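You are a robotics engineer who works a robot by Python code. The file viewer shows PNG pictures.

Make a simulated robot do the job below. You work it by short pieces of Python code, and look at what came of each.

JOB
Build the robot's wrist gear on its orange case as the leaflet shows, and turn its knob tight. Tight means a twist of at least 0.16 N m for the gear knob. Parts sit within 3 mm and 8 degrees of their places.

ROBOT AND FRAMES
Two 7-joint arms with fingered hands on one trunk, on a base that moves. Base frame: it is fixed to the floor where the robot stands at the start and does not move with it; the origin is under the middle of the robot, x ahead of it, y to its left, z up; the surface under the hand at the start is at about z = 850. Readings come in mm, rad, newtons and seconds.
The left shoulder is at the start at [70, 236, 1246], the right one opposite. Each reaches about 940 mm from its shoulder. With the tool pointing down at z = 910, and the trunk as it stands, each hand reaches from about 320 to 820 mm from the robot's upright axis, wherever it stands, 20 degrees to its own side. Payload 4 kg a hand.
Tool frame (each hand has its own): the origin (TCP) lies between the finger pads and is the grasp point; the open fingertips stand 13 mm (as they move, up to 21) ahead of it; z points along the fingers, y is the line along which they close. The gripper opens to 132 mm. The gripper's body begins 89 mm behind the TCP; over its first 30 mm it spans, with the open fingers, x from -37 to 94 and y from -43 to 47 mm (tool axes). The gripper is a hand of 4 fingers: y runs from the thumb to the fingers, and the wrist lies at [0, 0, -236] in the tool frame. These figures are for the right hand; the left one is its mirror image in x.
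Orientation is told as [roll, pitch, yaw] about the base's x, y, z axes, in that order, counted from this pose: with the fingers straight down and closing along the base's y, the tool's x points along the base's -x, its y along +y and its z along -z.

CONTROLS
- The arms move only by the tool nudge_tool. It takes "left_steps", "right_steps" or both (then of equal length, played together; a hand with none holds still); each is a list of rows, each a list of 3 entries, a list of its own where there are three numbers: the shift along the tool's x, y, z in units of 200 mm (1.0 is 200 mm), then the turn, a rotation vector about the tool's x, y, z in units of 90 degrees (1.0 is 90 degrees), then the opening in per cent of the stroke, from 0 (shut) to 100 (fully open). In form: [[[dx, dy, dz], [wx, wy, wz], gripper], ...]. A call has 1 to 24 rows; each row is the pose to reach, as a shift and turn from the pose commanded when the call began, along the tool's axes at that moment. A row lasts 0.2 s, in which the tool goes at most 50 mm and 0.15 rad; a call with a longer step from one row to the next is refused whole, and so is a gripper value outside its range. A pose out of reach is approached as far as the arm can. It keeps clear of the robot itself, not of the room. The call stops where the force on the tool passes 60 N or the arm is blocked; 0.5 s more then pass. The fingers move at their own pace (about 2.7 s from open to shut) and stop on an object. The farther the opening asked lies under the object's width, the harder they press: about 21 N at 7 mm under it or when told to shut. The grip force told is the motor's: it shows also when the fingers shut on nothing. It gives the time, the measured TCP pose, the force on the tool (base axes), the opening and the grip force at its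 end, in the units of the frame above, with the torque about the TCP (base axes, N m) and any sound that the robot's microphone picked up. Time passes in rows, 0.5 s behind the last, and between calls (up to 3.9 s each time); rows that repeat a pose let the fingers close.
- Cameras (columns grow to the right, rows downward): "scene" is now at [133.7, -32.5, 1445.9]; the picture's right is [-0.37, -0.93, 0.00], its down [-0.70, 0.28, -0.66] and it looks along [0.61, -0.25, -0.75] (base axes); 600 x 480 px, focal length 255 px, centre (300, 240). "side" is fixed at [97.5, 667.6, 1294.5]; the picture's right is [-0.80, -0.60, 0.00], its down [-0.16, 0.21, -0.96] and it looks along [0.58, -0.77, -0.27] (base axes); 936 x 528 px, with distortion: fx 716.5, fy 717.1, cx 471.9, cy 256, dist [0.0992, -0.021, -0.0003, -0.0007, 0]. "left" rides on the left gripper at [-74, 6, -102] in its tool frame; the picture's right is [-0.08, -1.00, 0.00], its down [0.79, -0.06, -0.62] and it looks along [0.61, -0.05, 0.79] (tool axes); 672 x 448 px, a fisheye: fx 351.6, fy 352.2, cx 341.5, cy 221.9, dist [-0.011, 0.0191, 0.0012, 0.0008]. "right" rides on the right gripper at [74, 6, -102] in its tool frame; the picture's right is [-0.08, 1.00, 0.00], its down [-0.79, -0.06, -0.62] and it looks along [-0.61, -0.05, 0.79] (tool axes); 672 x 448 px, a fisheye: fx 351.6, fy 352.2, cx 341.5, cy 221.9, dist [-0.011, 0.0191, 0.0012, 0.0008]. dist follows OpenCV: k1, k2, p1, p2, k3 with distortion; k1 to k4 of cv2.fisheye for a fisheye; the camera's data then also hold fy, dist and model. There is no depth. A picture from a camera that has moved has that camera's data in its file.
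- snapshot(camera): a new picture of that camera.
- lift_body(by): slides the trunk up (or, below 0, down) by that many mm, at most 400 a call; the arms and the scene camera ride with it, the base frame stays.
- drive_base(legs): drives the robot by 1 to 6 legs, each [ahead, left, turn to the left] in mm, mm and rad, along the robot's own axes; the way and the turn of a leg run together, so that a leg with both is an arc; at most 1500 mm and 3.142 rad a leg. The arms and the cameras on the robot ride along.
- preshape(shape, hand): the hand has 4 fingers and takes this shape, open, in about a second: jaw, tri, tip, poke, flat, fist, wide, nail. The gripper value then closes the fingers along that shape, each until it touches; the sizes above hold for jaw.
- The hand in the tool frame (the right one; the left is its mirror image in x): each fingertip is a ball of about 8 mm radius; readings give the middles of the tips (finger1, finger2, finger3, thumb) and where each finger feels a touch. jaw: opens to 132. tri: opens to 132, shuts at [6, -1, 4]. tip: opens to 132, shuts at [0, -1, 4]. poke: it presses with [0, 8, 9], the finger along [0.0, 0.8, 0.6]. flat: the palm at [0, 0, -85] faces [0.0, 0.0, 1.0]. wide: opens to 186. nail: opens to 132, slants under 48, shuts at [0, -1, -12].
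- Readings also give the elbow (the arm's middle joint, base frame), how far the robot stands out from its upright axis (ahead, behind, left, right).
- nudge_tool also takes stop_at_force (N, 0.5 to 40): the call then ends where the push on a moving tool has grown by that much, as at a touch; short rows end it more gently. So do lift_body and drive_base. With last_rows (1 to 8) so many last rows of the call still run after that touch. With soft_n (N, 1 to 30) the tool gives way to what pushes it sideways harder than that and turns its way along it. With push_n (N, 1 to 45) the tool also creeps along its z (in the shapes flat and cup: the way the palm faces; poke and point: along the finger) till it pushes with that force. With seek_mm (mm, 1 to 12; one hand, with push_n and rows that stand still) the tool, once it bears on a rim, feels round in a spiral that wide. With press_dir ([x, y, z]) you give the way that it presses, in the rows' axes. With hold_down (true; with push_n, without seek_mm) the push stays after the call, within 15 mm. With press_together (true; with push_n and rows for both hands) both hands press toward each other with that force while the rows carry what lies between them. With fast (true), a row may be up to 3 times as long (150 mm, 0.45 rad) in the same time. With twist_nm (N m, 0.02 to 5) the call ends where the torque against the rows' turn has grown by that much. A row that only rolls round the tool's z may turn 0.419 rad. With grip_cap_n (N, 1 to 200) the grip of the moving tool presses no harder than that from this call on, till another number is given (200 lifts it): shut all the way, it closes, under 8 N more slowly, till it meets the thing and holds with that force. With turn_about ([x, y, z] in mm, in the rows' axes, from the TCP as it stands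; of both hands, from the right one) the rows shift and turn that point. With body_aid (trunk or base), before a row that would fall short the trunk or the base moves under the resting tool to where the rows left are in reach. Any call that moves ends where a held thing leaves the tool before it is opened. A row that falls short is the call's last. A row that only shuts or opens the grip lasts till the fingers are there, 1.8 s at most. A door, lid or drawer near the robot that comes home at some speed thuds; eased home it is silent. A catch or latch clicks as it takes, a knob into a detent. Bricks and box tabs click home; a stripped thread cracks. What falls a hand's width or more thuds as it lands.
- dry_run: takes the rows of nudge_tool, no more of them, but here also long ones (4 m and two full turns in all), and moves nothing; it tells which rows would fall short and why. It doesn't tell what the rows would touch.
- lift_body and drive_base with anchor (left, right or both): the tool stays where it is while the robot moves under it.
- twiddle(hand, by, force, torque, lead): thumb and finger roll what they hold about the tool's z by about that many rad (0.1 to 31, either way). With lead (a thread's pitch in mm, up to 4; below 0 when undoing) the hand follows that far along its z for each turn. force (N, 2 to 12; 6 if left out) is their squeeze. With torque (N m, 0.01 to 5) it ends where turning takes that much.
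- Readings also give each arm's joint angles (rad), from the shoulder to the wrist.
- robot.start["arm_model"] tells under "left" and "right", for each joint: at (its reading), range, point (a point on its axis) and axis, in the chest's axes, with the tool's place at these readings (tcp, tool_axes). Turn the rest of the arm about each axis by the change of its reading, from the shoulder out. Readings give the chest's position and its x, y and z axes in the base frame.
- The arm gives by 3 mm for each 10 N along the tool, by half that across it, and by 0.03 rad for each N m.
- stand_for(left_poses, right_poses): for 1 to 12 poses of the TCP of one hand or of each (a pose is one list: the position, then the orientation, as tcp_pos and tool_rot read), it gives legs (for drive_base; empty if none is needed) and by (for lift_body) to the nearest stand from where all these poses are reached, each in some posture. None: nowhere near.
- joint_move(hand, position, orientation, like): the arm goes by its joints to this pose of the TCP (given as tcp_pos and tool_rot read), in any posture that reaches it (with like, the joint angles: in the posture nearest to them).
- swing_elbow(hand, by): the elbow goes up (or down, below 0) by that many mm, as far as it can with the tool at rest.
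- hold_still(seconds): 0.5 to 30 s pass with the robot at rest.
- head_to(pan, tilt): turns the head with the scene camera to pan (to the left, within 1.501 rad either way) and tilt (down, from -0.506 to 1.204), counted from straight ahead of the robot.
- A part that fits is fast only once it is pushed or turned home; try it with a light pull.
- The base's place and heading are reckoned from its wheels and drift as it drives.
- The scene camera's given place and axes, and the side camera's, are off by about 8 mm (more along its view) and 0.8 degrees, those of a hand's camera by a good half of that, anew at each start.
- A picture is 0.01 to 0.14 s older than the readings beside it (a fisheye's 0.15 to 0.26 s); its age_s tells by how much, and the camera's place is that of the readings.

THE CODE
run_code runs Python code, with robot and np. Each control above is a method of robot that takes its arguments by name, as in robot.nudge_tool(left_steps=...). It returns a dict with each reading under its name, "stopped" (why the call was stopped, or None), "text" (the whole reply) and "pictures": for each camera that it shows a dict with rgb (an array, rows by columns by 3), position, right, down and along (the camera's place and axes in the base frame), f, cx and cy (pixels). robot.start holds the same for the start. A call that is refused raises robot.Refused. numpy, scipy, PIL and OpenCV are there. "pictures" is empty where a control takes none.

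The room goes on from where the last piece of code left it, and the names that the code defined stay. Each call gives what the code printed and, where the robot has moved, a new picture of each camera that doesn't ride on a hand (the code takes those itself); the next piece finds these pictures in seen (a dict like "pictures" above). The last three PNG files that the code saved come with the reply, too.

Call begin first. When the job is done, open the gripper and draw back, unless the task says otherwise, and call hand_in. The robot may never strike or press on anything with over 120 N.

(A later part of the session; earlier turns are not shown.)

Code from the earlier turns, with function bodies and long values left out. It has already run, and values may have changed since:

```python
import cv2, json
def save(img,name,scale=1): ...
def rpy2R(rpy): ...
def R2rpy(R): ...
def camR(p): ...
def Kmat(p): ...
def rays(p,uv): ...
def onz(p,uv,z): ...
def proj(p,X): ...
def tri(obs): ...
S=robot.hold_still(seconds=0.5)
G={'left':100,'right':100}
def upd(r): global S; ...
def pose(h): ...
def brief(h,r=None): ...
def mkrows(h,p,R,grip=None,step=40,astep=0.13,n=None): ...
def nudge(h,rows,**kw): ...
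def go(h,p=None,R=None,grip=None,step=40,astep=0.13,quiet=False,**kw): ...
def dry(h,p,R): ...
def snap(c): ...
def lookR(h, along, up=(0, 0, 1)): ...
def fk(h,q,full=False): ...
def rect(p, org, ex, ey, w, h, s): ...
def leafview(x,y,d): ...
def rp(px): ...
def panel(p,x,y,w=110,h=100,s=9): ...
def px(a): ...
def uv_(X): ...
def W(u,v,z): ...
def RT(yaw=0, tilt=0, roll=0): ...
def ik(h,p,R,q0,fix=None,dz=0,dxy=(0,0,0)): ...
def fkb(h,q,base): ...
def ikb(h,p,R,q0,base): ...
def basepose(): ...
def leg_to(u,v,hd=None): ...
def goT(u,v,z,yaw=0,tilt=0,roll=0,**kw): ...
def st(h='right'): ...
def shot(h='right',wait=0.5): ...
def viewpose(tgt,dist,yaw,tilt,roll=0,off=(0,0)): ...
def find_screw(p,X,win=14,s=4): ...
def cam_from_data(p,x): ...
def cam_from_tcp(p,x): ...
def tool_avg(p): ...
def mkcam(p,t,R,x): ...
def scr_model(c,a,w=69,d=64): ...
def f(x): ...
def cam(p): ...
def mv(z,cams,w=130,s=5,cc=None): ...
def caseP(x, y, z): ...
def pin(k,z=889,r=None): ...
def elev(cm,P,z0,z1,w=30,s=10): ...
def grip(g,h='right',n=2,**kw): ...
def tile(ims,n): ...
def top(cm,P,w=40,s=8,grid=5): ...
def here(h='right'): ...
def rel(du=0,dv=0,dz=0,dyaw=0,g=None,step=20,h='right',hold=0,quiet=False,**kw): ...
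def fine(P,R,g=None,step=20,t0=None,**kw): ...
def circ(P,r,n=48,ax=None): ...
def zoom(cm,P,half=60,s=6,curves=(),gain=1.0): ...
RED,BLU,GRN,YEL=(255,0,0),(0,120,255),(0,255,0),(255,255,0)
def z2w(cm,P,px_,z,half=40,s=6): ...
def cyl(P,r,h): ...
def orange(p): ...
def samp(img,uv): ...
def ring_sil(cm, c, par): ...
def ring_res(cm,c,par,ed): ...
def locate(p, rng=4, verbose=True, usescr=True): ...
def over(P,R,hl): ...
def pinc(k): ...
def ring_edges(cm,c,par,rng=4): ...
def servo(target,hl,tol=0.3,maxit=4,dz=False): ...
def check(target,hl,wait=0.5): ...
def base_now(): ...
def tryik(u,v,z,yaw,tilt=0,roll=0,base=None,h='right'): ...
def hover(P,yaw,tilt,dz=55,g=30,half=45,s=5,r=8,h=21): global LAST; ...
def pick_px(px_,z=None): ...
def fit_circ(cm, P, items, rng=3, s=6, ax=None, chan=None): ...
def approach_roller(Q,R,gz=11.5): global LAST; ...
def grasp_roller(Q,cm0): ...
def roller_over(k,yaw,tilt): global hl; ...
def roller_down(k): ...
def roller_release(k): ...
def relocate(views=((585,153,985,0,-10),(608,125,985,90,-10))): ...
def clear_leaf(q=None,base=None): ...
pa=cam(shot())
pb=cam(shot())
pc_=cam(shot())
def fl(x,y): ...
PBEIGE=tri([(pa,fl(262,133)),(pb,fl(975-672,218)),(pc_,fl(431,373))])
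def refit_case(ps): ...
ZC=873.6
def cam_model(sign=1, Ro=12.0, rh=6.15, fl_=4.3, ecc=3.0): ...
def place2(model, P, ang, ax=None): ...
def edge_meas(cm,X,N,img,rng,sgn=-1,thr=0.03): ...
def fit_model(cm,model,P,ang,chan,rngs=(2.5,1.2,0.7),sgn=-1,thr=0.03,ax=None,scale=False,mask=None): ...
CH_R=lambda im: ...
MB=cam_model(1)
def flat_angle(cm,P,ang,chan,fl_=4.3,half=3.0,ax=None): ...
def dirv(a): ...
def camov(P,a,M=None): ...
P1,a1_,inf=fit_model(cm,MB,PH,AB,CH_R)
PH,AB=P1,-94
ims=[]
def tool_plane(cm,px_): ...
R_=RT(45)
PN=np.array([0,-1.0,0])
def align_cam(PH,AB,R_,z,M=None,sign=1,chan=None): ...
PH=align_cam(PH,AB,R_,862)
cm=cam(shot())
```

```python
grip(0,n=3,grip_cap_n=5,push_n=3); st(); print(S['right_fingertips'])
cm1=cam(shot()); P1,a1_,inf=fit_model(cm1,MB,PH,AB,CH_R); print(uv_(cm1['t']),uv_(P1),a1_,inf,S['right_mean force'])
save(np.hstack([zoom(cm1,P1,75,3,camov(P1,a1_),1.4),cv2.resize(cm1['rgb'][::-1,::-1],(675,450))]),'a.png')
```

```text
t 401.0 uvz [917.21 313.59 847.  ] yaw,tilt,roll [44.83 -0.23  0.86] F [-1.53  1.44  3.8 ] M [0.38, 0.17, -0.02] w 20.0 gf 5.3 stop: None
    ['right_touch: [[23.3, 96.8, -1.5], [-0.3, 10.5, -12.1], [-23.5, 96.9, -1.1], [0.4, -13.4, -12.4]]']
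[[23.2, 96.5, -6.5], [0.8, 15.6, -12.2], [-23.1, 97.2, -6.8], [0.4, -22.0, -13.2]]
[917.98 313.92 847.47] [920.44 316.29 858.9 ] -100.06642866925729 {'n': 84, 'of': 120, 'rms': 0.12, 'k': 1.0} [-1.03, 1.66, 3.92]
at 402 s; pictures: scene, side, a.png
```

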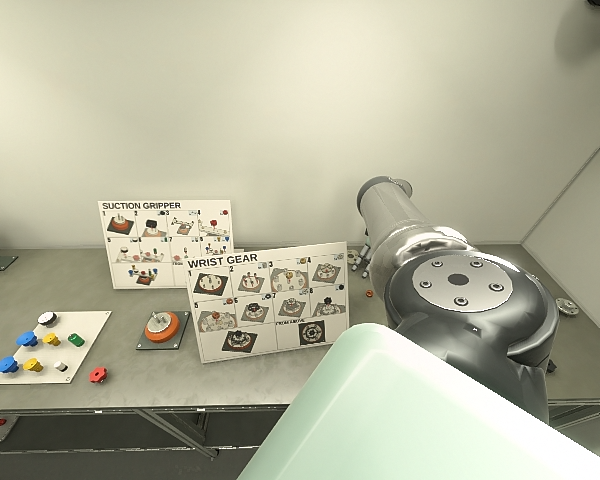

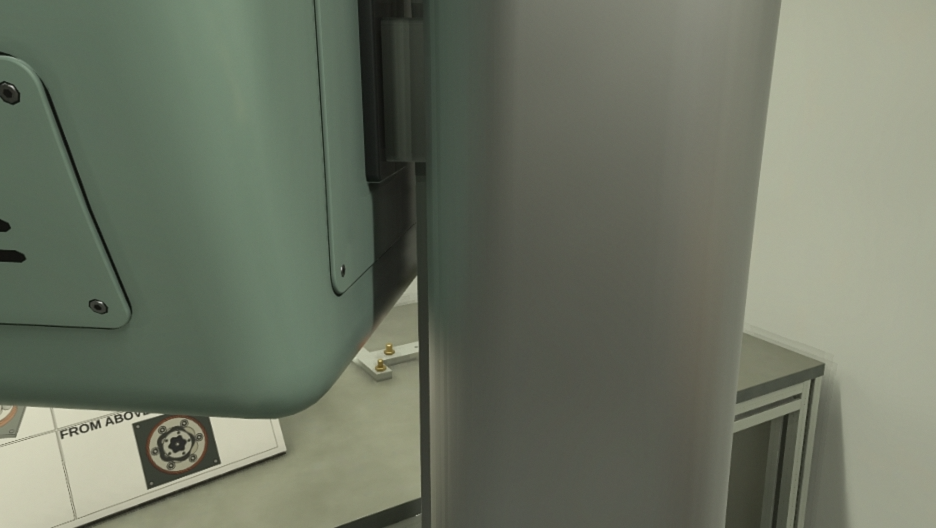

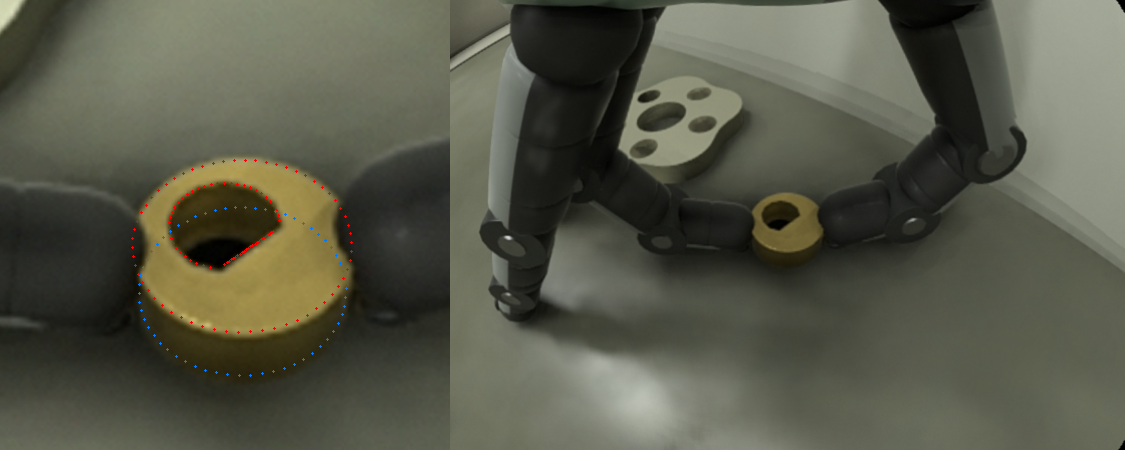

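```python
hl=cm1['R'].T@(P1-cm1['t'])
rel(dz=16,step=4); print(S['right_fingertips'])
cm2=cam(shot(wait=1.5)); P2,a2_,inf=fit_model(cm2,MB,cm2['t']+cm2['R']@hl,a1_,CH_R); print(hl,cm2['R'].T@(P2-cm2['t']),a2_,inf); st()
save(zoom(cm2,P2,70,4,camov(P2,a2_),1.4),'a.png')
```

```text
t 402.6 uvz [919.16 311.35 862.  ] yaw,tilt,roll [44.66 -0.29  0.17] F [ 0.22 -1.1  -0.8 ] M [0.02, 0.02, -0.02] w 19.7 gf 4.5 stop: None
    ['right_touch: [-, [-0.7, 9.9, -12.6], -, [0.9, -13.7, -13.8]]']
[[23.3, 92.3, -3.6], [0.8, 15.6, -12.2], [-22.7, 92.2, -3.6], [0.4, -22.0, -13.2]]
[ -3.37   0.15 -11.45] [ -3.2    0.17 -11.45] -97.36378505849163 {'n': 80, 'of': 120, 'rms': 0.1, 'k': 1.0}
t 404.1 uvz [919.03 311.4  861.5 ] yaw,tilt,roll [44.66 -0.29  0.17] F [-0.43 -0.28 -0.6 ] M [0.04, -0.01, 0.01] w 19.7 gf 5.2 stop: None
    ['right_touch: [-, [0.3, 10.5, -12.3], -, [0.0, -13.6, -12.3]]']
at 404 s; pictures: scene, side, a.png
```

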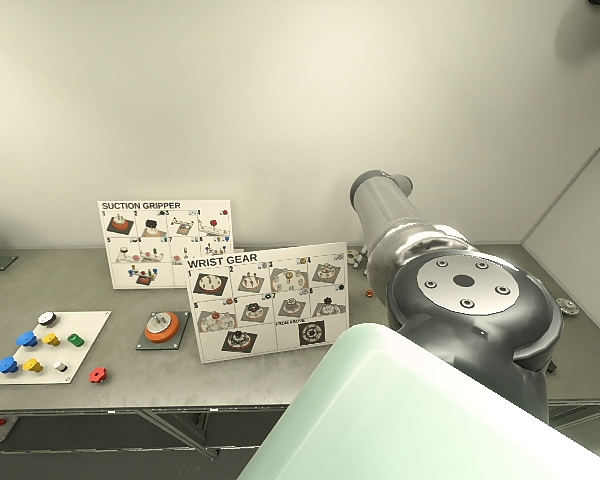

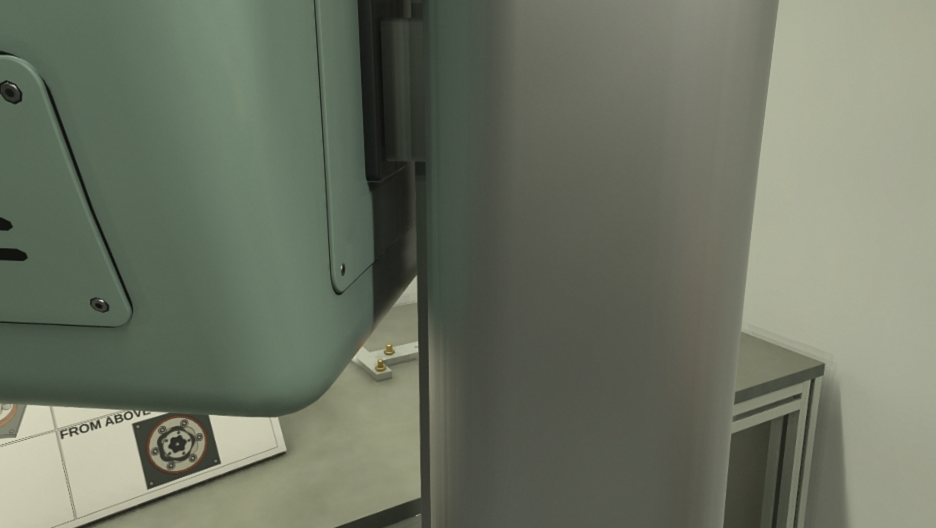

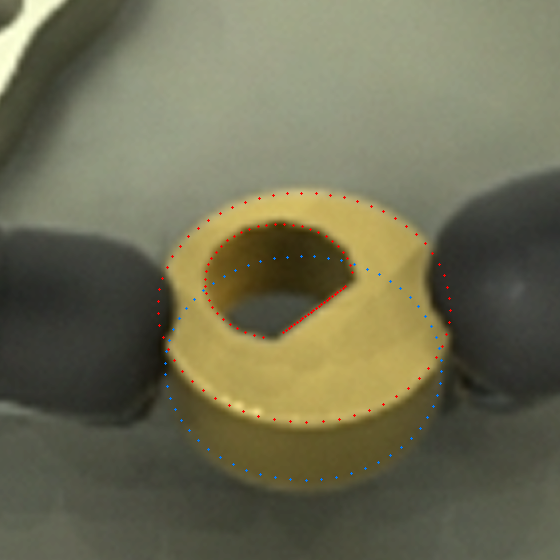

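```python
rel(dz=70,step=12,quiet=True)
goT(780,270,935,50,0,step=30); goT(600,312,900,52,0,step=30)
fine(W(600,312,862),RT(52),step=8)
cm=cam(shot()); P2,a2_,inf=fit_model(cm,MB,cm['t']+cm['R']@hl,-89,CH_R); print(cm['R'].T@(P2-cm['t']),a2_,inf)
rel(dz=847.7-cm['t'][2],step=1.5,stop_at_force=7)
grip(29); st()
rel(dz=30,step=6,quiet=True)
ZCAM=860.2
cm=cam(shot()); PH,AB,inf=fit_model(cm,MB,np.r_[P2[:2],ZCAM],-89,CH_R,scale=True); print(uv_(PH),AB,inf,flat_angle(cm,PH,AB,CH_R))
def camov(P,a,M=None): M=M or MB; return [(place2(M,P,a)[0],RED),(place2(M,np.array(P)-[0,0,10],a)[0][:60],BLU)]
save(zoom(cm,PH,50,4,camov(PH,AB),1.4),'a.png')
```

```text
t 407.3 uvz [780.32 269.62 936.7 ] yaw,tilt,roll [50.39  0.23 -0.34] F [ 0.22 -0.56  0.  ] M [0.0, 0.05, -0.01] w 18.0 gf 5.1 stop: None
    ['right_touch: [-, [-0.3, 9.4, -11.5], -, [1.6, -13.6, -13.1]]']
t 409.8 uvz [600.48 310.86 899.8 ] yaw,tilt,roll [51.82 -0.06  0.57] F [ 0.17 -0.15 -0.4 ] M [0.0, 0.01, 0.08] w 18.4 gf 5.0 stop: None
    ['right_touch: [-, [-0.2, 9.8, -11.4], -, [1.0, -13.5, -12.1]]']
t 411.1 uvz [598.23 310.84 862.  ] yaw,tilt,roll [51.76  0.06 -0.34] F [ 0.56  0.22 -0.3 ] M [0.01, -0.01, 0.01] w 18.4 gf 4.5 stop: None
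    ['right_touch: [-, [0.5, 10.4, -10.5], -, [1.2, -14.4, -12.6]]']
[ -2.44   0.13 -11.45] -88.53596347699359 {'n': 85, 'of': 120, 'rms': 0.11, 'k': 1.0}
t 414.4 uvz [598.78 311.38 851.9 ] yaw,tilt,roll [51.88  0.06 -0.  ] F [0.19 0.07 2.6 ] M [0.28, 0.15, -0.05] w 18.4 gf 4.6 stop: stopped in row 10 (right hand): the force on the tool changed by as much as was asked; the commanded pose now lies on the row's line, as far along as the tool got
    ['right_touch: [[23.2, 93.0, 2.9], [-0.6, 10.2, -10.1], [-22.9, 93.1, 3.4], [0.7, -13.9, -11.7]]', "stopped in row 10 (right hand): the force on the tool changed by as much as was asked; the commanded pose now lies on the row's line, as far along as the tool got"]
t 416.2 uvz [600.06 311.66 851.7 ] yaw,tilt,roll [51.7  -0.06 -0.34] F [0.47 0.18 0.2 ] M [0.06, -0.01, -0.01] w 37.9 gf 0.1 stop: None
[601.33 314.07 860.2 ] -90.33733937473099 {'n': 111, 'of': 120, 'rms': 0.18, 'k': 0.994} -91.3653186497907
at 418 s; pictures: scene, side, a.png
```

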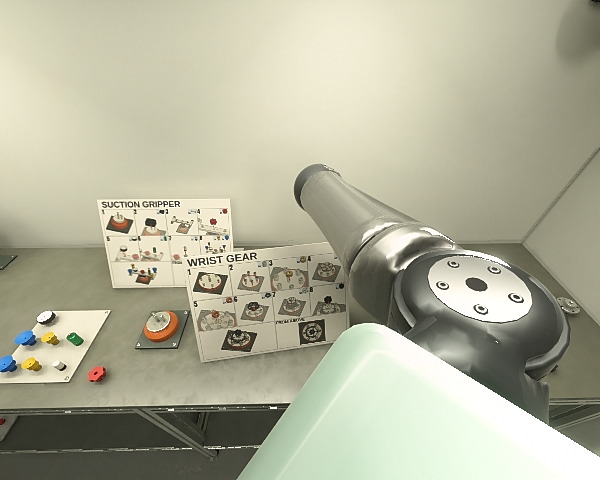

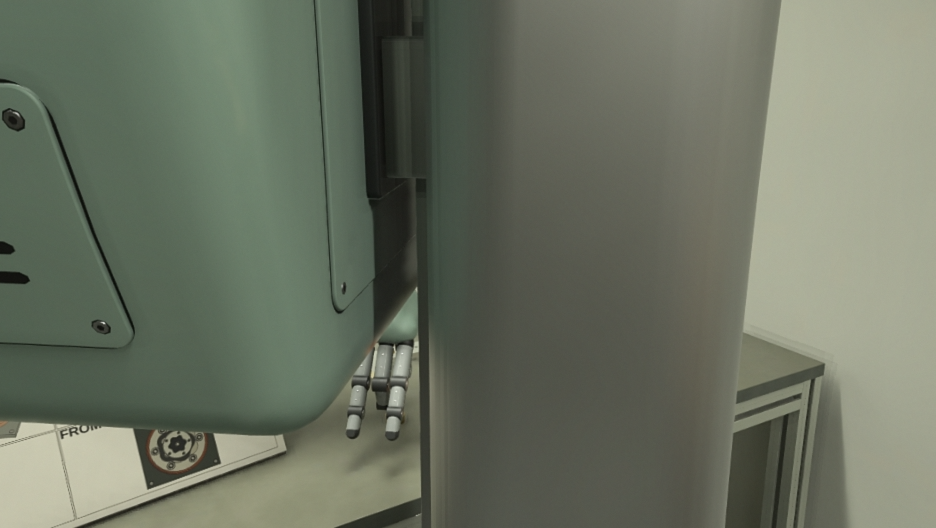

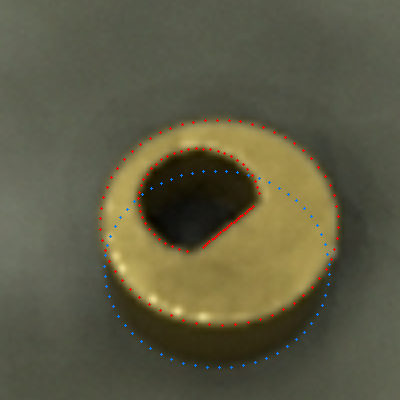

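```python
AB=-91.0; ZCAM=859.9; PH[2]=ZCAM
def nail_pick(PH,AB,yaw,M,sign,chan):
    R_=RT(yaw)
    go('right',np.r_[(PH+3*sign*dirv(AB)-R_@PN)[:2],878],R_,grip=27,quiet=True)
    PH=align_cam(PH,AB,R_,854,M,sign,chan)
    rel(dz=-10,step=1.2,stop_at_force=3)
    cm0=cam(shot()); P0_,a0,inf=fit_model(cm0,M,PH,AB,chan); print('down',uv_(cm0['t']),S['right_mean force'],'err',uv_(P0_+3*sign*dirv(AB)-cm0['t']-cm0['R']@PN))
    grip(0,n=3,grip_cap_n=5,push_n=3); st()
    cm1=cam(shot()); P1,a1,inf=fit_model(cm1,M,P0_,AB,chan); hl=cm1['R'].T@(P1-cm1['t']); print(uv_(cm1['t']),hl,a1,inf)
    rel(dz=20,step=4)
    cm2=cam(shot(wait=1)); P2,a2,inf=fit_model(cm2,M,cm2['t']+cm2['R']@hl,AB,chan); h2=cm2['R'].T@(P2-cm2['t']); fa=flat_angle(cm2,P2,a2,chan); print('held',h2,a2,fa,inf)
    save(np.hstack([zoom(cm0,P0_,65,3.5,camov(P0_,a0,M),1.4),zoom(cm1,P1,65,3.5,camov(P1,a1,M),1.4),zoom(cm2,P2,65,3.5,camov(P2,a2,M),1.4)]),'a.png')
    return h2,cm2['R'].T@dirv(fa)
hl,hd=nail_pick(PH,AB,29,MB,1,CH_R)
```

```text
[601.99 314.85 859.9 ] -92.6 {'n': 96, 'of': 120, 'rms': 0.21, 'k': 1.0}
t 421.5 uvz [601.19 311.25 855.  ] yaw,tilt,roll [29.01 -0.   -0.11] F [ 0.13 -0.6  -0.1 ] M [-0.01, -0.01, 0.02] w 36.4 gf 0.0 stop: None
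[601.16 314.24 859.9 ] -93.1 {'n': 102, 'of': 120, 'rms': 0.19, 'k': 1.0} err [-0.23  0.08  5.7 ]
t 424.4 uvz [601.86 313.66 847.3 ] yaw,tilt,roll [29.01 -0.   -0.11] F [-0.49  0.99  0.9 ] M [-0.02, -0.04, -0.02] w 36.0 gf 0.1 stop: stopped in row 9 (right hand): the force on the tool changed by as much as was asked; the commanded pose now lies on the row's line, as far along as the tool got
    ['right_touch: [-, [0.2, 22.3, -2.0], -, -]', "stopped in row 9 (right hand): the force on the tool changed by as much as was asked; the commanded pose now lies on the row's line, as far along as the tool got"]
down [601.92 313.03 847.85] [0.28, -0.05, 0.46] err [-0.77 -0.56 12.05]
t 426.6 uvz [601.42 315.31 847.7 ] yaw,tilt,roll [29.01 -0.06  0.52] F [0.44 2.43 3.7 ] M [0.35, 0.05, -0.02] w 19.5 gf 4.9 stop: None
    ['right_touch: [[23.1, 98.0, -1.9], [-0.2, 9.6, -11.7], [-22.1, 98.1, -2.6], [-0.1, -13.7, -12.0]]']
[601.37 315.75 847.57] [ -0.89   1.21 -12.31] -93.16066739271001 {'n': 75, 'of': 120, 'rms': 0.23, 'k': 1.0}
t 428.5 uvz [601.92 314.33 866.3 ] yaw,tilt,roll [29.01 -0.    0.  ] F [ 0.1   0.57 -0.4 ] M [-0.01, -0.03, -0.02] w 18.9 gf 4.7 stop: None
    ['right_touch: [-, [0.1, 10.4, -10.9], -, [0.5, -14.0, -13.0]]']
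held [ -0.63   1.21 -12.31] -92.47391250169045 -90.93792196234189 {'n': 92, 'of': 120, 'rms': 0.15, 'k': 1.0}
at 429 s; pictures: scene, side, a.png
```

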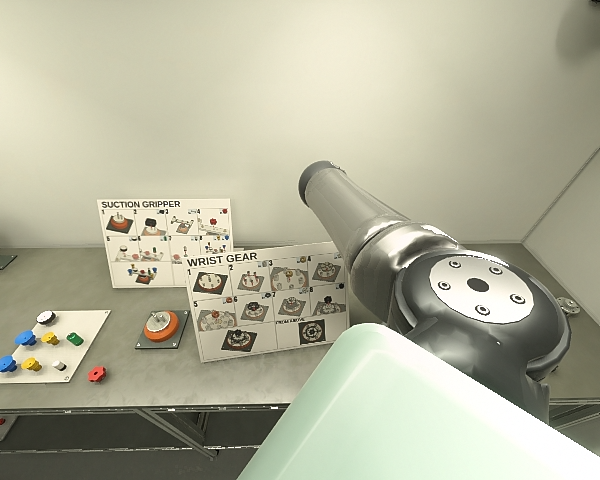

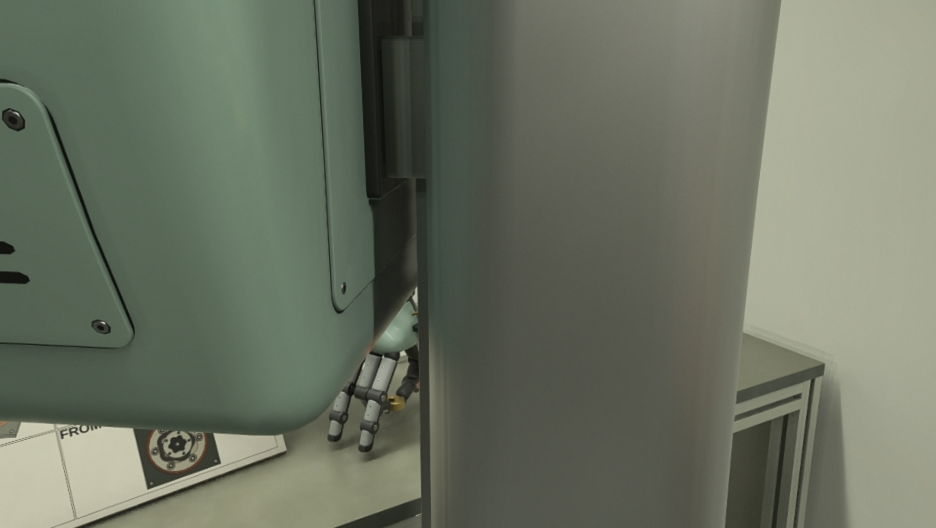

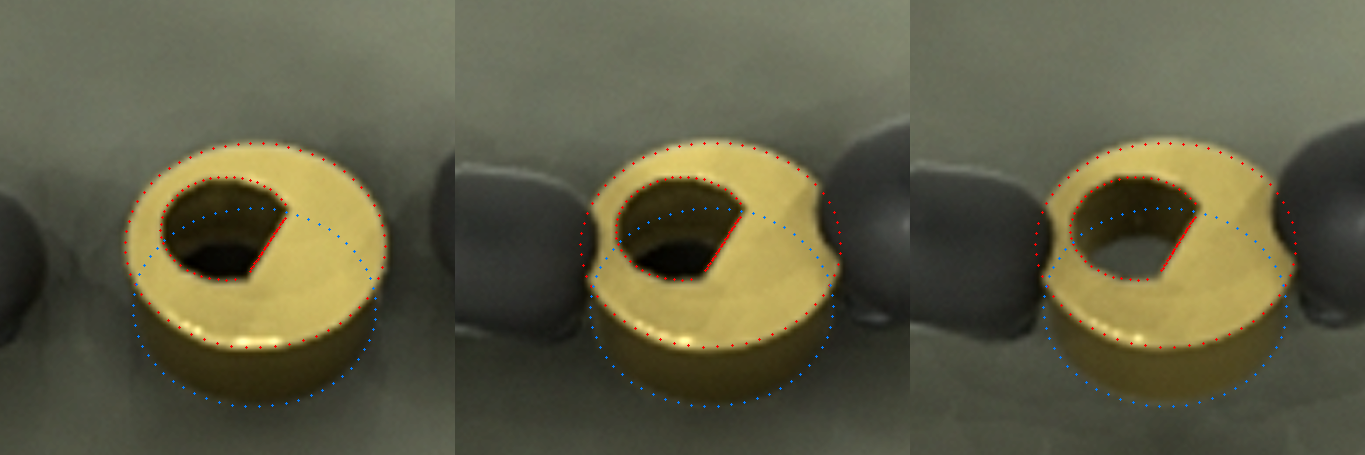

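```python
TC=9.6
def shaftc(): return [(circ(caseP(0,0,922.5),3.7,24),GRN),(circ(caseP(0,0,892),5.8,30),GRN)]
def cam_over(yaw,M,chan):
    global hl
    R_=RT(yaw); rel(dz=950-pose('right')[0][2],step=12,quiet=True)
    go('right',over(caseP(0,0,960),R_,hl),R_,step=25,quiet=True)
    fine(over(caseP(0,0,930+TC),R_,hl),R_,step=8)
    cm=locate(shot()); P2,a2,inf=fit_model(cm,M,cm['t']+cm['R']@hl,-89.2,chan); h2=cm['R'].T@(P2-cm['t']); print('held',hl,h2,a2,flat_angle(cm,P2,a2,chan),inf)
    if inf['n']>60 and np.linalg.norm(h2-hl)<1.5: hl=h2
    cm,q=servo(caseP(0,0,927+TC),hl,tol=0.6,maxit=2,dz=True)
    return zoom(cm,q-[0,0,10],70,3.5,camov(q,-89.2,M)+shaftc(),1.1)
a0=cam_over(31.5,MB,CH_R)
rel(dz=-29,step=3,stop_at_force=3)
cm,q=servo(caseP(0,0,896+TC),hl,tol=0.3,maxit=3,dz=True)
P2,a2,inf=fit_model(cm,MB,q,-89.2,CH_R); print(cm['R'].T@(P2-cm['t']),a2,flat_angle(cm,P2,a2,CH_R),inf)
save(np.hstack([a0,zoom(cm,q-[0,0,10],70,3.5,camov(q,-89.2)+shaftc(),1.1),cv2.resize(cm['rgb'][::-1,::-1],(735,490))]),'a.png',0.9)
```

```text
t 434.4 uvz [612.69 153.04 926.7 ] yaw,tilt,roll [31.82  0.17  0.06] F [0.4  0.91 0.  ] M [-0.02, 0.01, 0.04] w 19.0 gf 5.0 stop: None
    ['right_touch: [-, [0.1, 10.1, -11.1], -, [-0.7, -14.5, -13.1]]']
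locate: ring pts 62 screws [1, 2, 3] shift [-0.55 -0.34  0.92] rot [-0.    0.02  0.02] rms 0.36
held [ -0.63   1.21 -12.31] [ -0.8    1.09 -12.31] -92.06923262333417 -101.10349246243752 {'n': 73, 'of': 120, 'rms': 0.13, 'k': 1.0}
locate: ring pts 63 screws [1, 2, 3] shift [-0.52 -0.31  0.93] rot [-0.    0.02  0.03] rms 0.36
  err [ 0.06  0.72 -3.45]
  err [ 0.53 -0.47 -0.04]
  err [ 0.44  0.3  -0.22]
t 440.3 uvz [612.02 155.57 897.2 ] yaw,tilt,roll [31.82  0.17  0.06] F [-0.47 -0.18 -0.7 ] M [-0.01, -0.01, -0.03] w 19.0 gf 4.6 stop: None
    ['right_touch: [-, [0.7, 9.6, -10.7], -, [0.0, -13.9, -13.3]]']
locate: ring pts 65 screws [1, 2, 3] shift [-0.48 -1.09 -0.23] rot [-0.    0.02  0.01] rms 0.42
  err [ 0.83 -0.01 -3.64]
  err [ 0.67 -0.36  0.34]
  err [-0.51 -0.47  0.2 ]
  err [0.29 0.28 0.12]
[ -0.73   1.02 -12.31] -91.3050285214142 -89.28434223998043 {'n': 67, 'of': 120, 'rms': 0.12, 'k': 1.0}
at 444 s; pictures: scene, side, a.png
```

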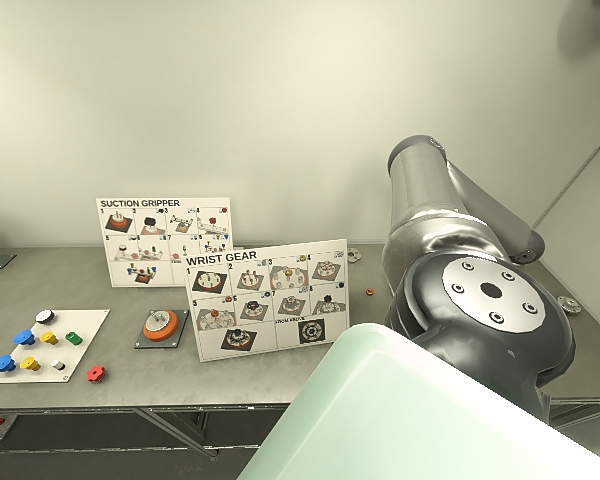

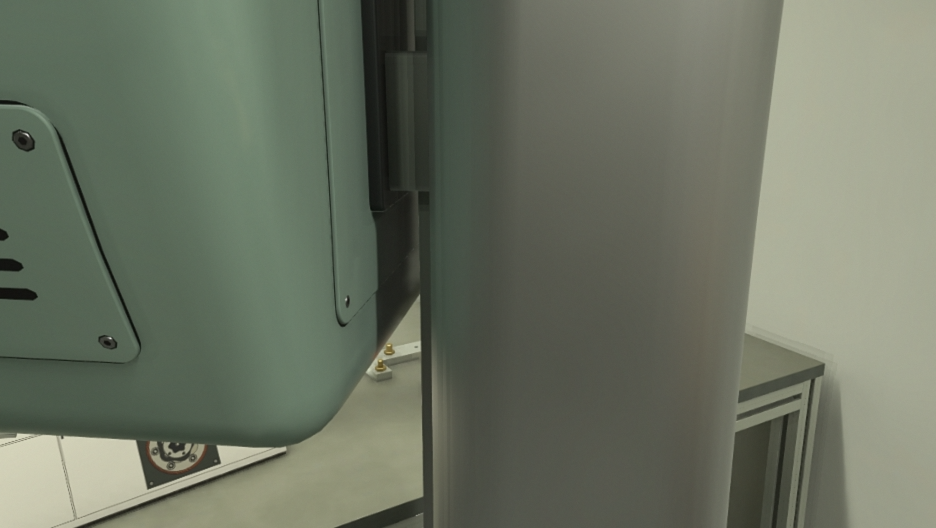

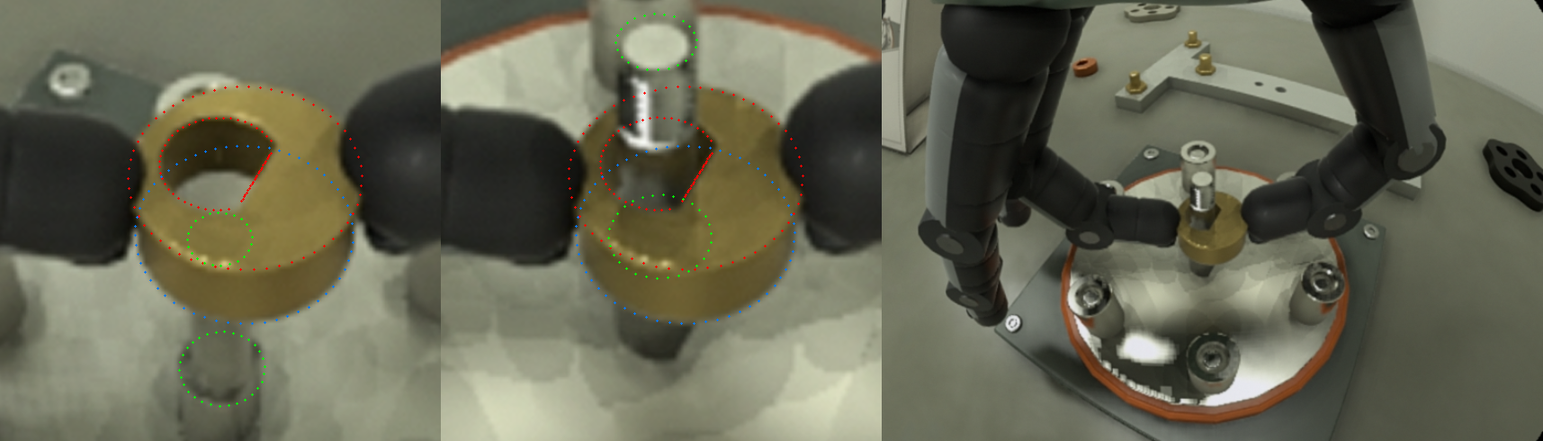

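```python
def camview(M=None,chan=None,zt=None):
    M=M or MB; chan=chan or CH_R
    cm,q=check(caseP(0,0,zt or ZC+TC),hl); P2,a2,inf=fit_model(cm,M,q,-89.2,chan); print('  in hand',cm['R'].T@(P2-cm['t']),round(a2,1),inf)
    return np.hstack([zoom(cm,q-[0,0,5],70,3.2,camov(q,-89.2,M),1.1),cm['rgb'][::-1,::-1]])
rel(dz=-10,step=0.8,stop_at_force=3)
save(camview(),'a.png')
```

```text
t 446.6 uvz [612.59 153.86 882.6 ] yaw,tilt,roll [31.71  0.29  0.06] F [-1.39  0.53  0.1 ] M [0.0, -0.01, -0.03] w 19.2 gf 5.7 stop: None
    ['right_touch: [-, [-0.2, 9.8, -10.4], -, [-0.2, -13.9, -12.9]]']
  err [ -0.25  -0.1  -12.01] meanF [-0.71  0.58  0.11]
  in hand [ -0.81   0.98 -12.31] -90.1 {'n': 67, 'of': 120, 'rms': 0.11, 'k': 1.0}
at 447 s; pictures: scene, side, a.png
```

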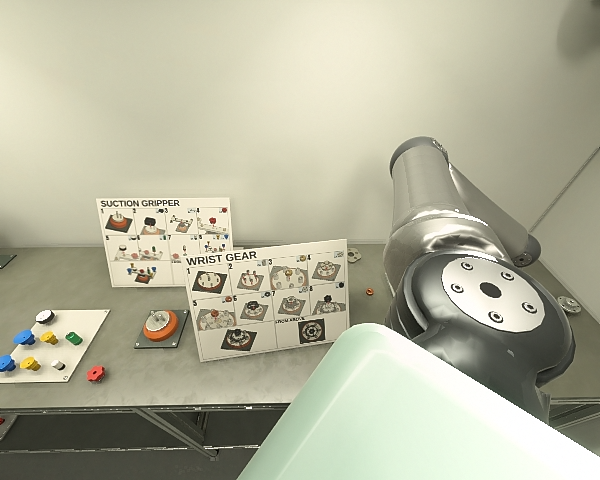

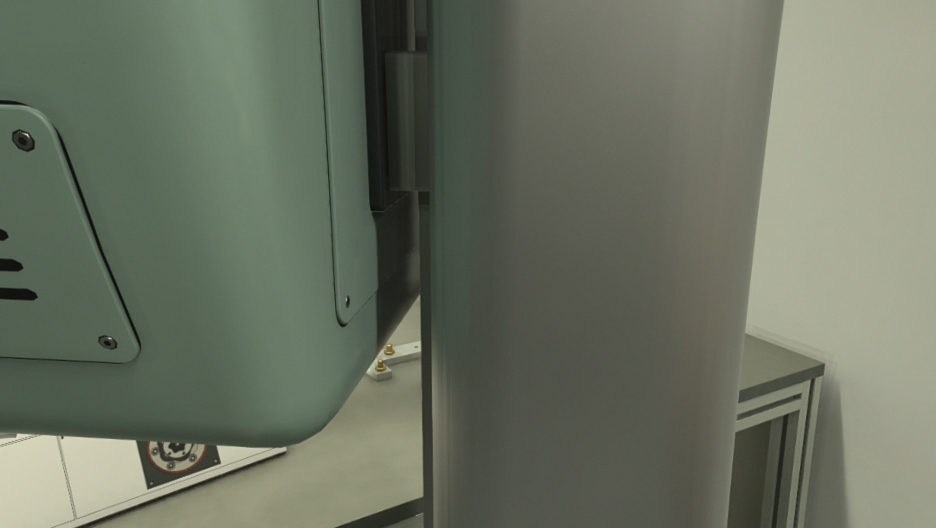

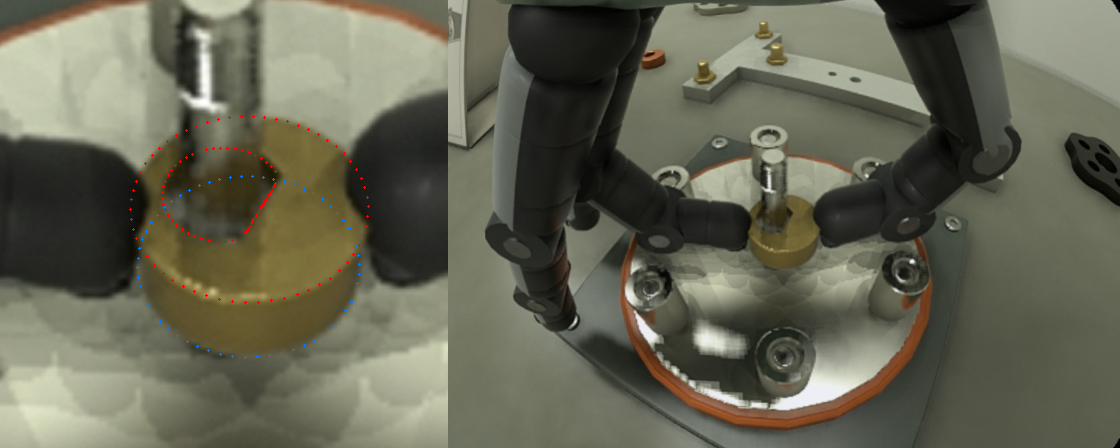

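```python
rel(du=-0.2,dv=0.1,dz=-13,step=1.0,stop_at_force=3.5)
save(camview(),'a.png')
```

```text
t 450.2 uvz [613.85 153.39 869.6 ] yaw,tilt,roll [31.71  0.29  0.06] F [-0.47 -0.18  1.5 ] M [-0.08, 0.03, -0.02] w 19.3 gf 5.3 stop: None
    ['right_touch: [-, [-0.4, 10.3, -12.0], -, [-0.3, -15.1, -10.2]]']
  err [-0.21 -0.09  0.41] meanF [-0.42 -0.22  1.12]
  in hand [ -0.92   0.78 -12.31] -96.0 {'n': 58, 'of': 120, 'rms': 0.18, 'k': 1.0}
at 451 s; pictures: scene, side, a.png
```

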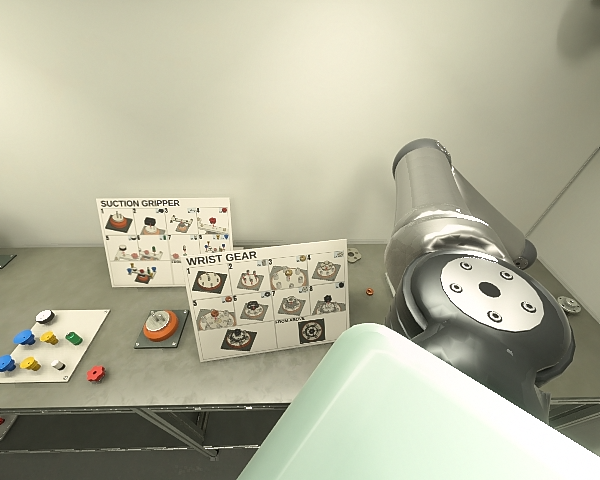

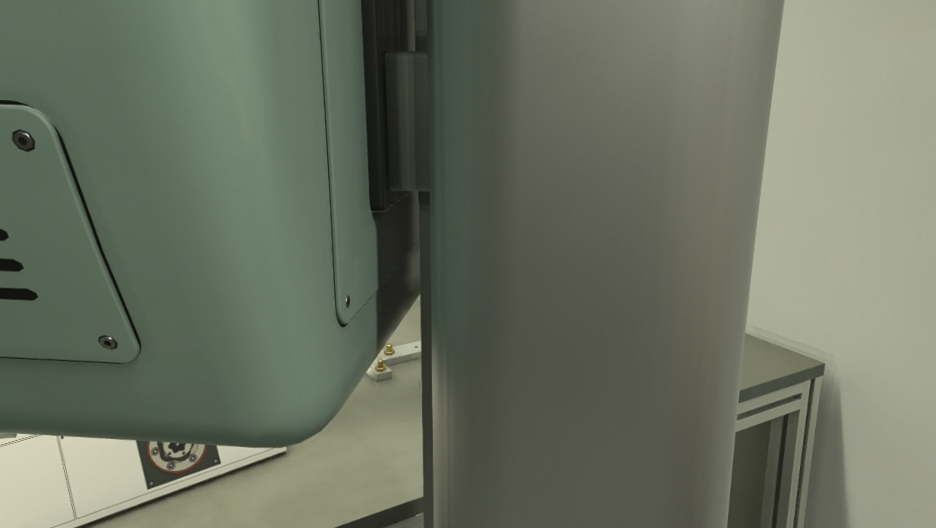

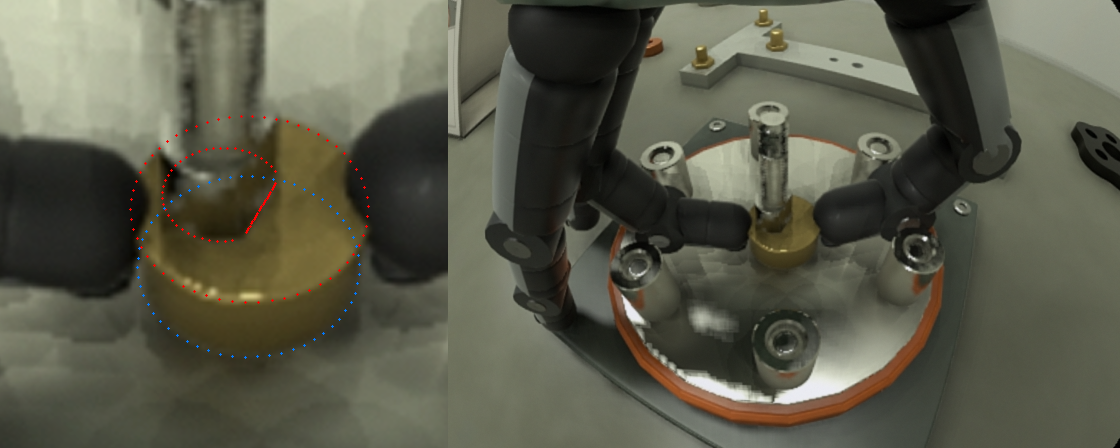

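```python
grip(26); st()
rel(dz=35,step=4,stop_at_force=4)
rel(dz=45,quiet=True)
goT(612,155,955,30,-12,grip=80)
cm=locate(shot())
save(zoom(cm,caseP(0,0,880),110,3.5,[(place2(MB,caseP(0,0,ZC+TC),-89.2)[0][:60],RED)]),'a.png')
# beige disc from the earlier views
save(np.hstack([top(c_,np.r_[PBEIGE[:2],859.5],100,6,10) for c_ in (pb,pc_)]),'b.png')
```

```text
t 452.6 uvz [613.92 153.2  869.3 ] yaw,tilt,roll [31.71  0.4   0.06] F [-0.85 -0.01  1.4 ] M [-0.02, 0.0, -0.02] w 36.1 gf 5.5 stop: None
    ['right_touch: [-, -, -, [-0.2, -25.9, -3.8]]']
t 454.8 uvz [613.26 154.34 905.4 ] yaw,tilt,roll [31.59  0.17  0.17] F [-0.3  -0.33 -0.1 ] M [-0.04, 0.02, -0.01] w 33.2 gf 0.1 stop: None
t 456.6 uvz [611.38 154.46 955.  ] yaw,tilt,roll [ 29.82 -11.86   0.  ] F [ 0.56  0.76 -0.7 ] M [0.01, -0.01, 0.02] w 61.7 gf 0.1 stop: None
locate: ring pts 105 screws [1, 2, 3] shift [-0.27 -0.06  0.35] rot [-0.02  0.01  0.06] rms 0.32
at 457 s; pictures: scene, side, a.png, b.png
```

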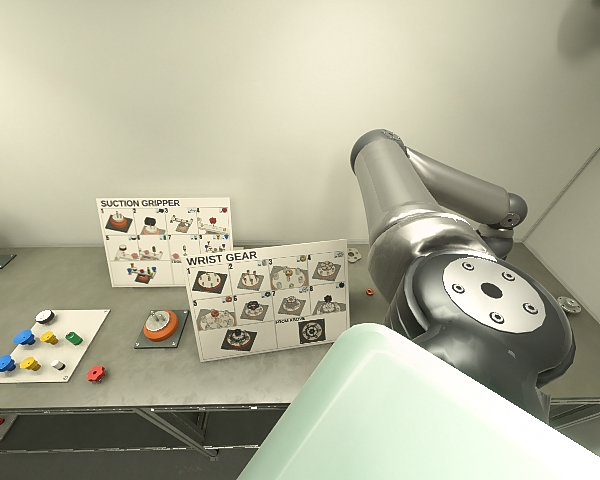

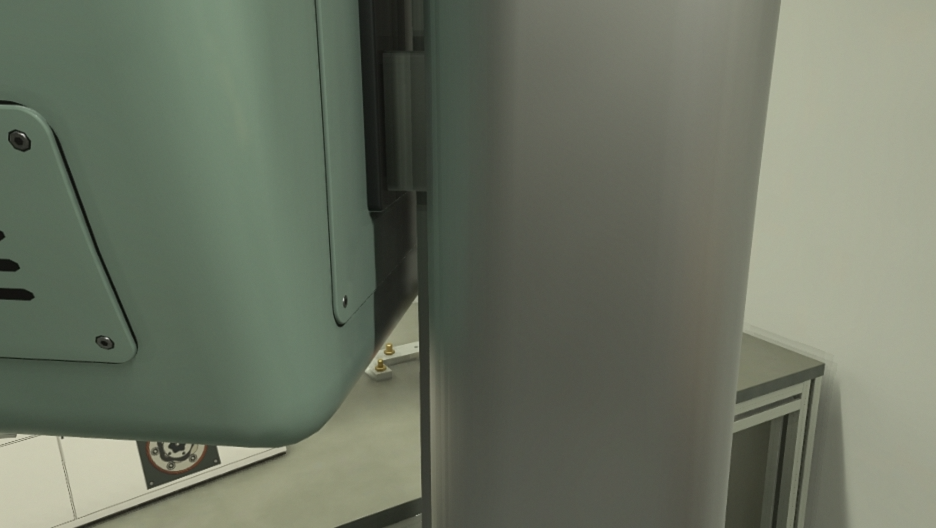

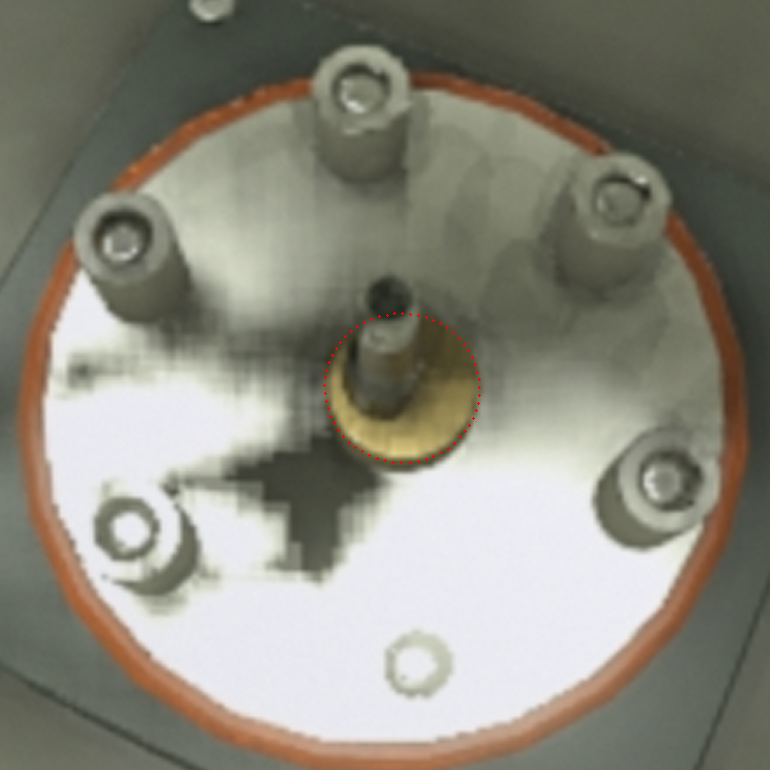

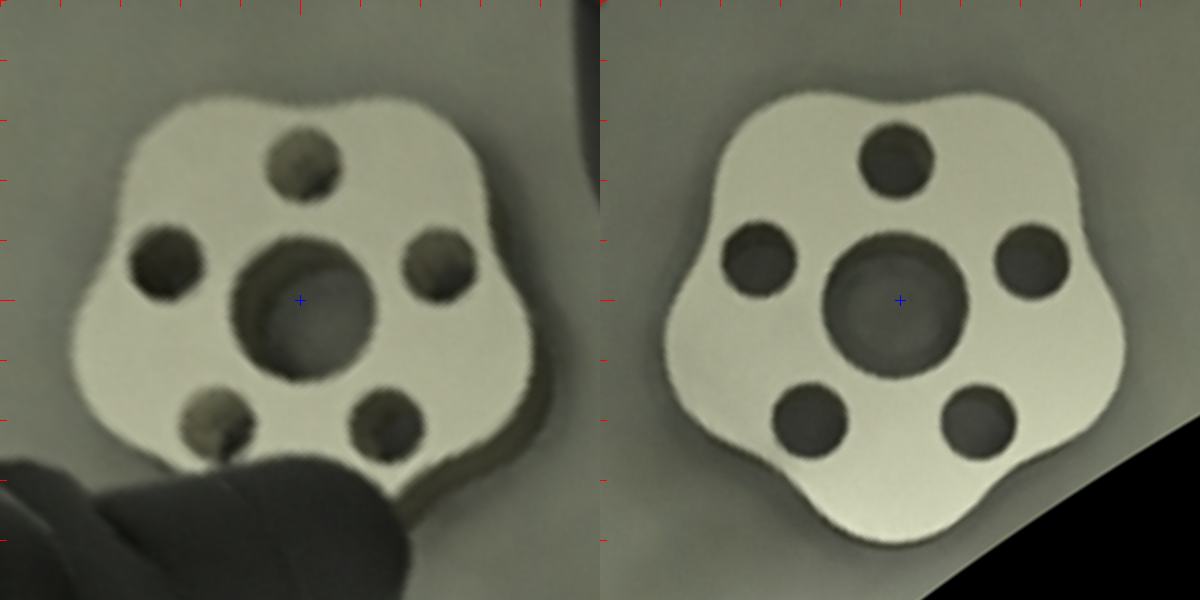

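```python
def disc_model(hole_off=0,Rr=45.4,e=3.0,off=8.7,rc=12.25,rh=6.3,Rh=24.0):
    # +x: a valley; holes at hole_off degrees from it
    t=np.linspace(0,2*np.pi,100,endpoint=False); P=Rr*np.c_[np.cos(t),np.sin(t)]-e*np.c_[np.cos(6*t),np.sin(6*t)]
    D=Rr*np.c_[-np.sin(t),np.cos(t)]-6*e*np.c_[-np.sin(6*t),np.cos(6*t)]; N=np.c_[D[:,1],-D[:,0]]; N/=np.linalg.norm(N,axis=1)[:,None]
    Ps=[P-off*N]; Ns=[N]; a=np.linspace(0,2*np.pi,36,endpoint=False); o=np.c_[np.cos(a),np.sin(a)]; Ps.append(o*rc); Ns.append(-o)
    a=np.linspace(0,2*np.pi,20,endpoint=False); o=np.c_[np.cos(a),np.sin(a)]
    for k in range(5):
        b=np.radians(72*k+hole_off); Ps.append(o*rh+Rh*np.array([np.cos(b),np.sin(b)])); Ns.append(-o)
    return np.vstack(Ps),np.vstack(Ns)
MD=disc_model(); CH_G=lambda im:np.log(im.mean(2)+15)
for z in (858,859.5):
  for c_ in (pb,pc_):
    P_,a_,inf=fit_model(c_,MD,np.r_[PBEIGE[:2],z],0,CH_G,scale=True); print(uv_(P_),round(a_,1),inf)
upd(robot.preshape(shape='tip',hand='right')); G['right']=100
grip(68)
goT(780,260,970,21,4); goT(890,370,940,21.5,4); 
DV=[cam(shot())]
goT(930,398,895,21.5,4); DV.append(cam(shot())); print(clear_leaf())
for z in (858,859.5):
  for c_ in DV:
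    P_,a_,inf=fit_model(c_,MD,np.r_[PBEIGE[:2],z],0,CH_G,scale=True); print(uv_(P_),round(a_,1),inf)
def dov(P,a,M,th=9): return [(place2(M,P,a)[0],RED),(place2(M,np.array(P)-[0,0,th],a)[0][:136],BLU)]
P_,a_,inf=fit_model(DV[1],MD,np.r_[PBEIGE[:2],859.3],0,CH_G)
save(zoom(DV[1],P_,150,3,dov(P_,a_,MD),1.3)[100:-100],'a.png')
```

```text
[932.19 399.59 858.  ] -0.5 {'n': 150, 'of': 236, 'rms': 0.21, 'k': 1.005}
[932.65 399.92 858.  ] -0.5 {'n': 231, 'of': 236, 'rms': 0.1, 'k': 1.004}
[931.37 398.67 859.5 ] -0.4 {'n': 154, 'of': 236, 'rms': 0.22, 'k': 0.997}
[932.1  400.01 859.5 ] -0.5 {'n': 231, 'of': 236, 'rms': 0.1, 'k': 0.996}
t 461.5 uvz [779.37 264.1  969.5 ] yaw,tilt,roll [21.39  3.95  0.17] F [ 0.09 -0.5   0.7 ] M [0.03, -0.04, 0.02] w 89.3 gf 0.1 stop: None
t 463.0 uvz [888.99 371.37 937.5 ] yaw,tilt,roll [21.28  3.84  0.06] F [0.1  0.57 0.2 ] M [-0.02, -0.02, -0.01] w 89.3 gf 0.0 stop: None
t 464.4 uvz [930.53 395.28 896.7 ] yaw,tilt,roll [21.28  4.18 -0.06] F [0.34 0.24 0.  ] M [0.01, 0.01, 0.02] w 89.3 gf 0.1 stop: None
[248. 148. 152. 153. 154. 167.]
[931.93 398.58 858.  ] -0.3 {'n': 192, 'of': 236, 'rms': 0.2, 'k': 1.004}
[932.85 399.24 858.  ] -0.3 {'n': 219, 'of': 236, 'rms': 0.1, 'k': 1.013}
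[930.93 398.15 859.5 ] -0.3 {'n': 190, 'of': 236, 'rms': 0.2, 'k': 0.996}
[931.99 398.94 859.5 ] -0.3 {'n': 222, 'of': 236, 'rms': 0.1, 'k': 1.001}
at 465 s; pictures: scene, side, a.png
```

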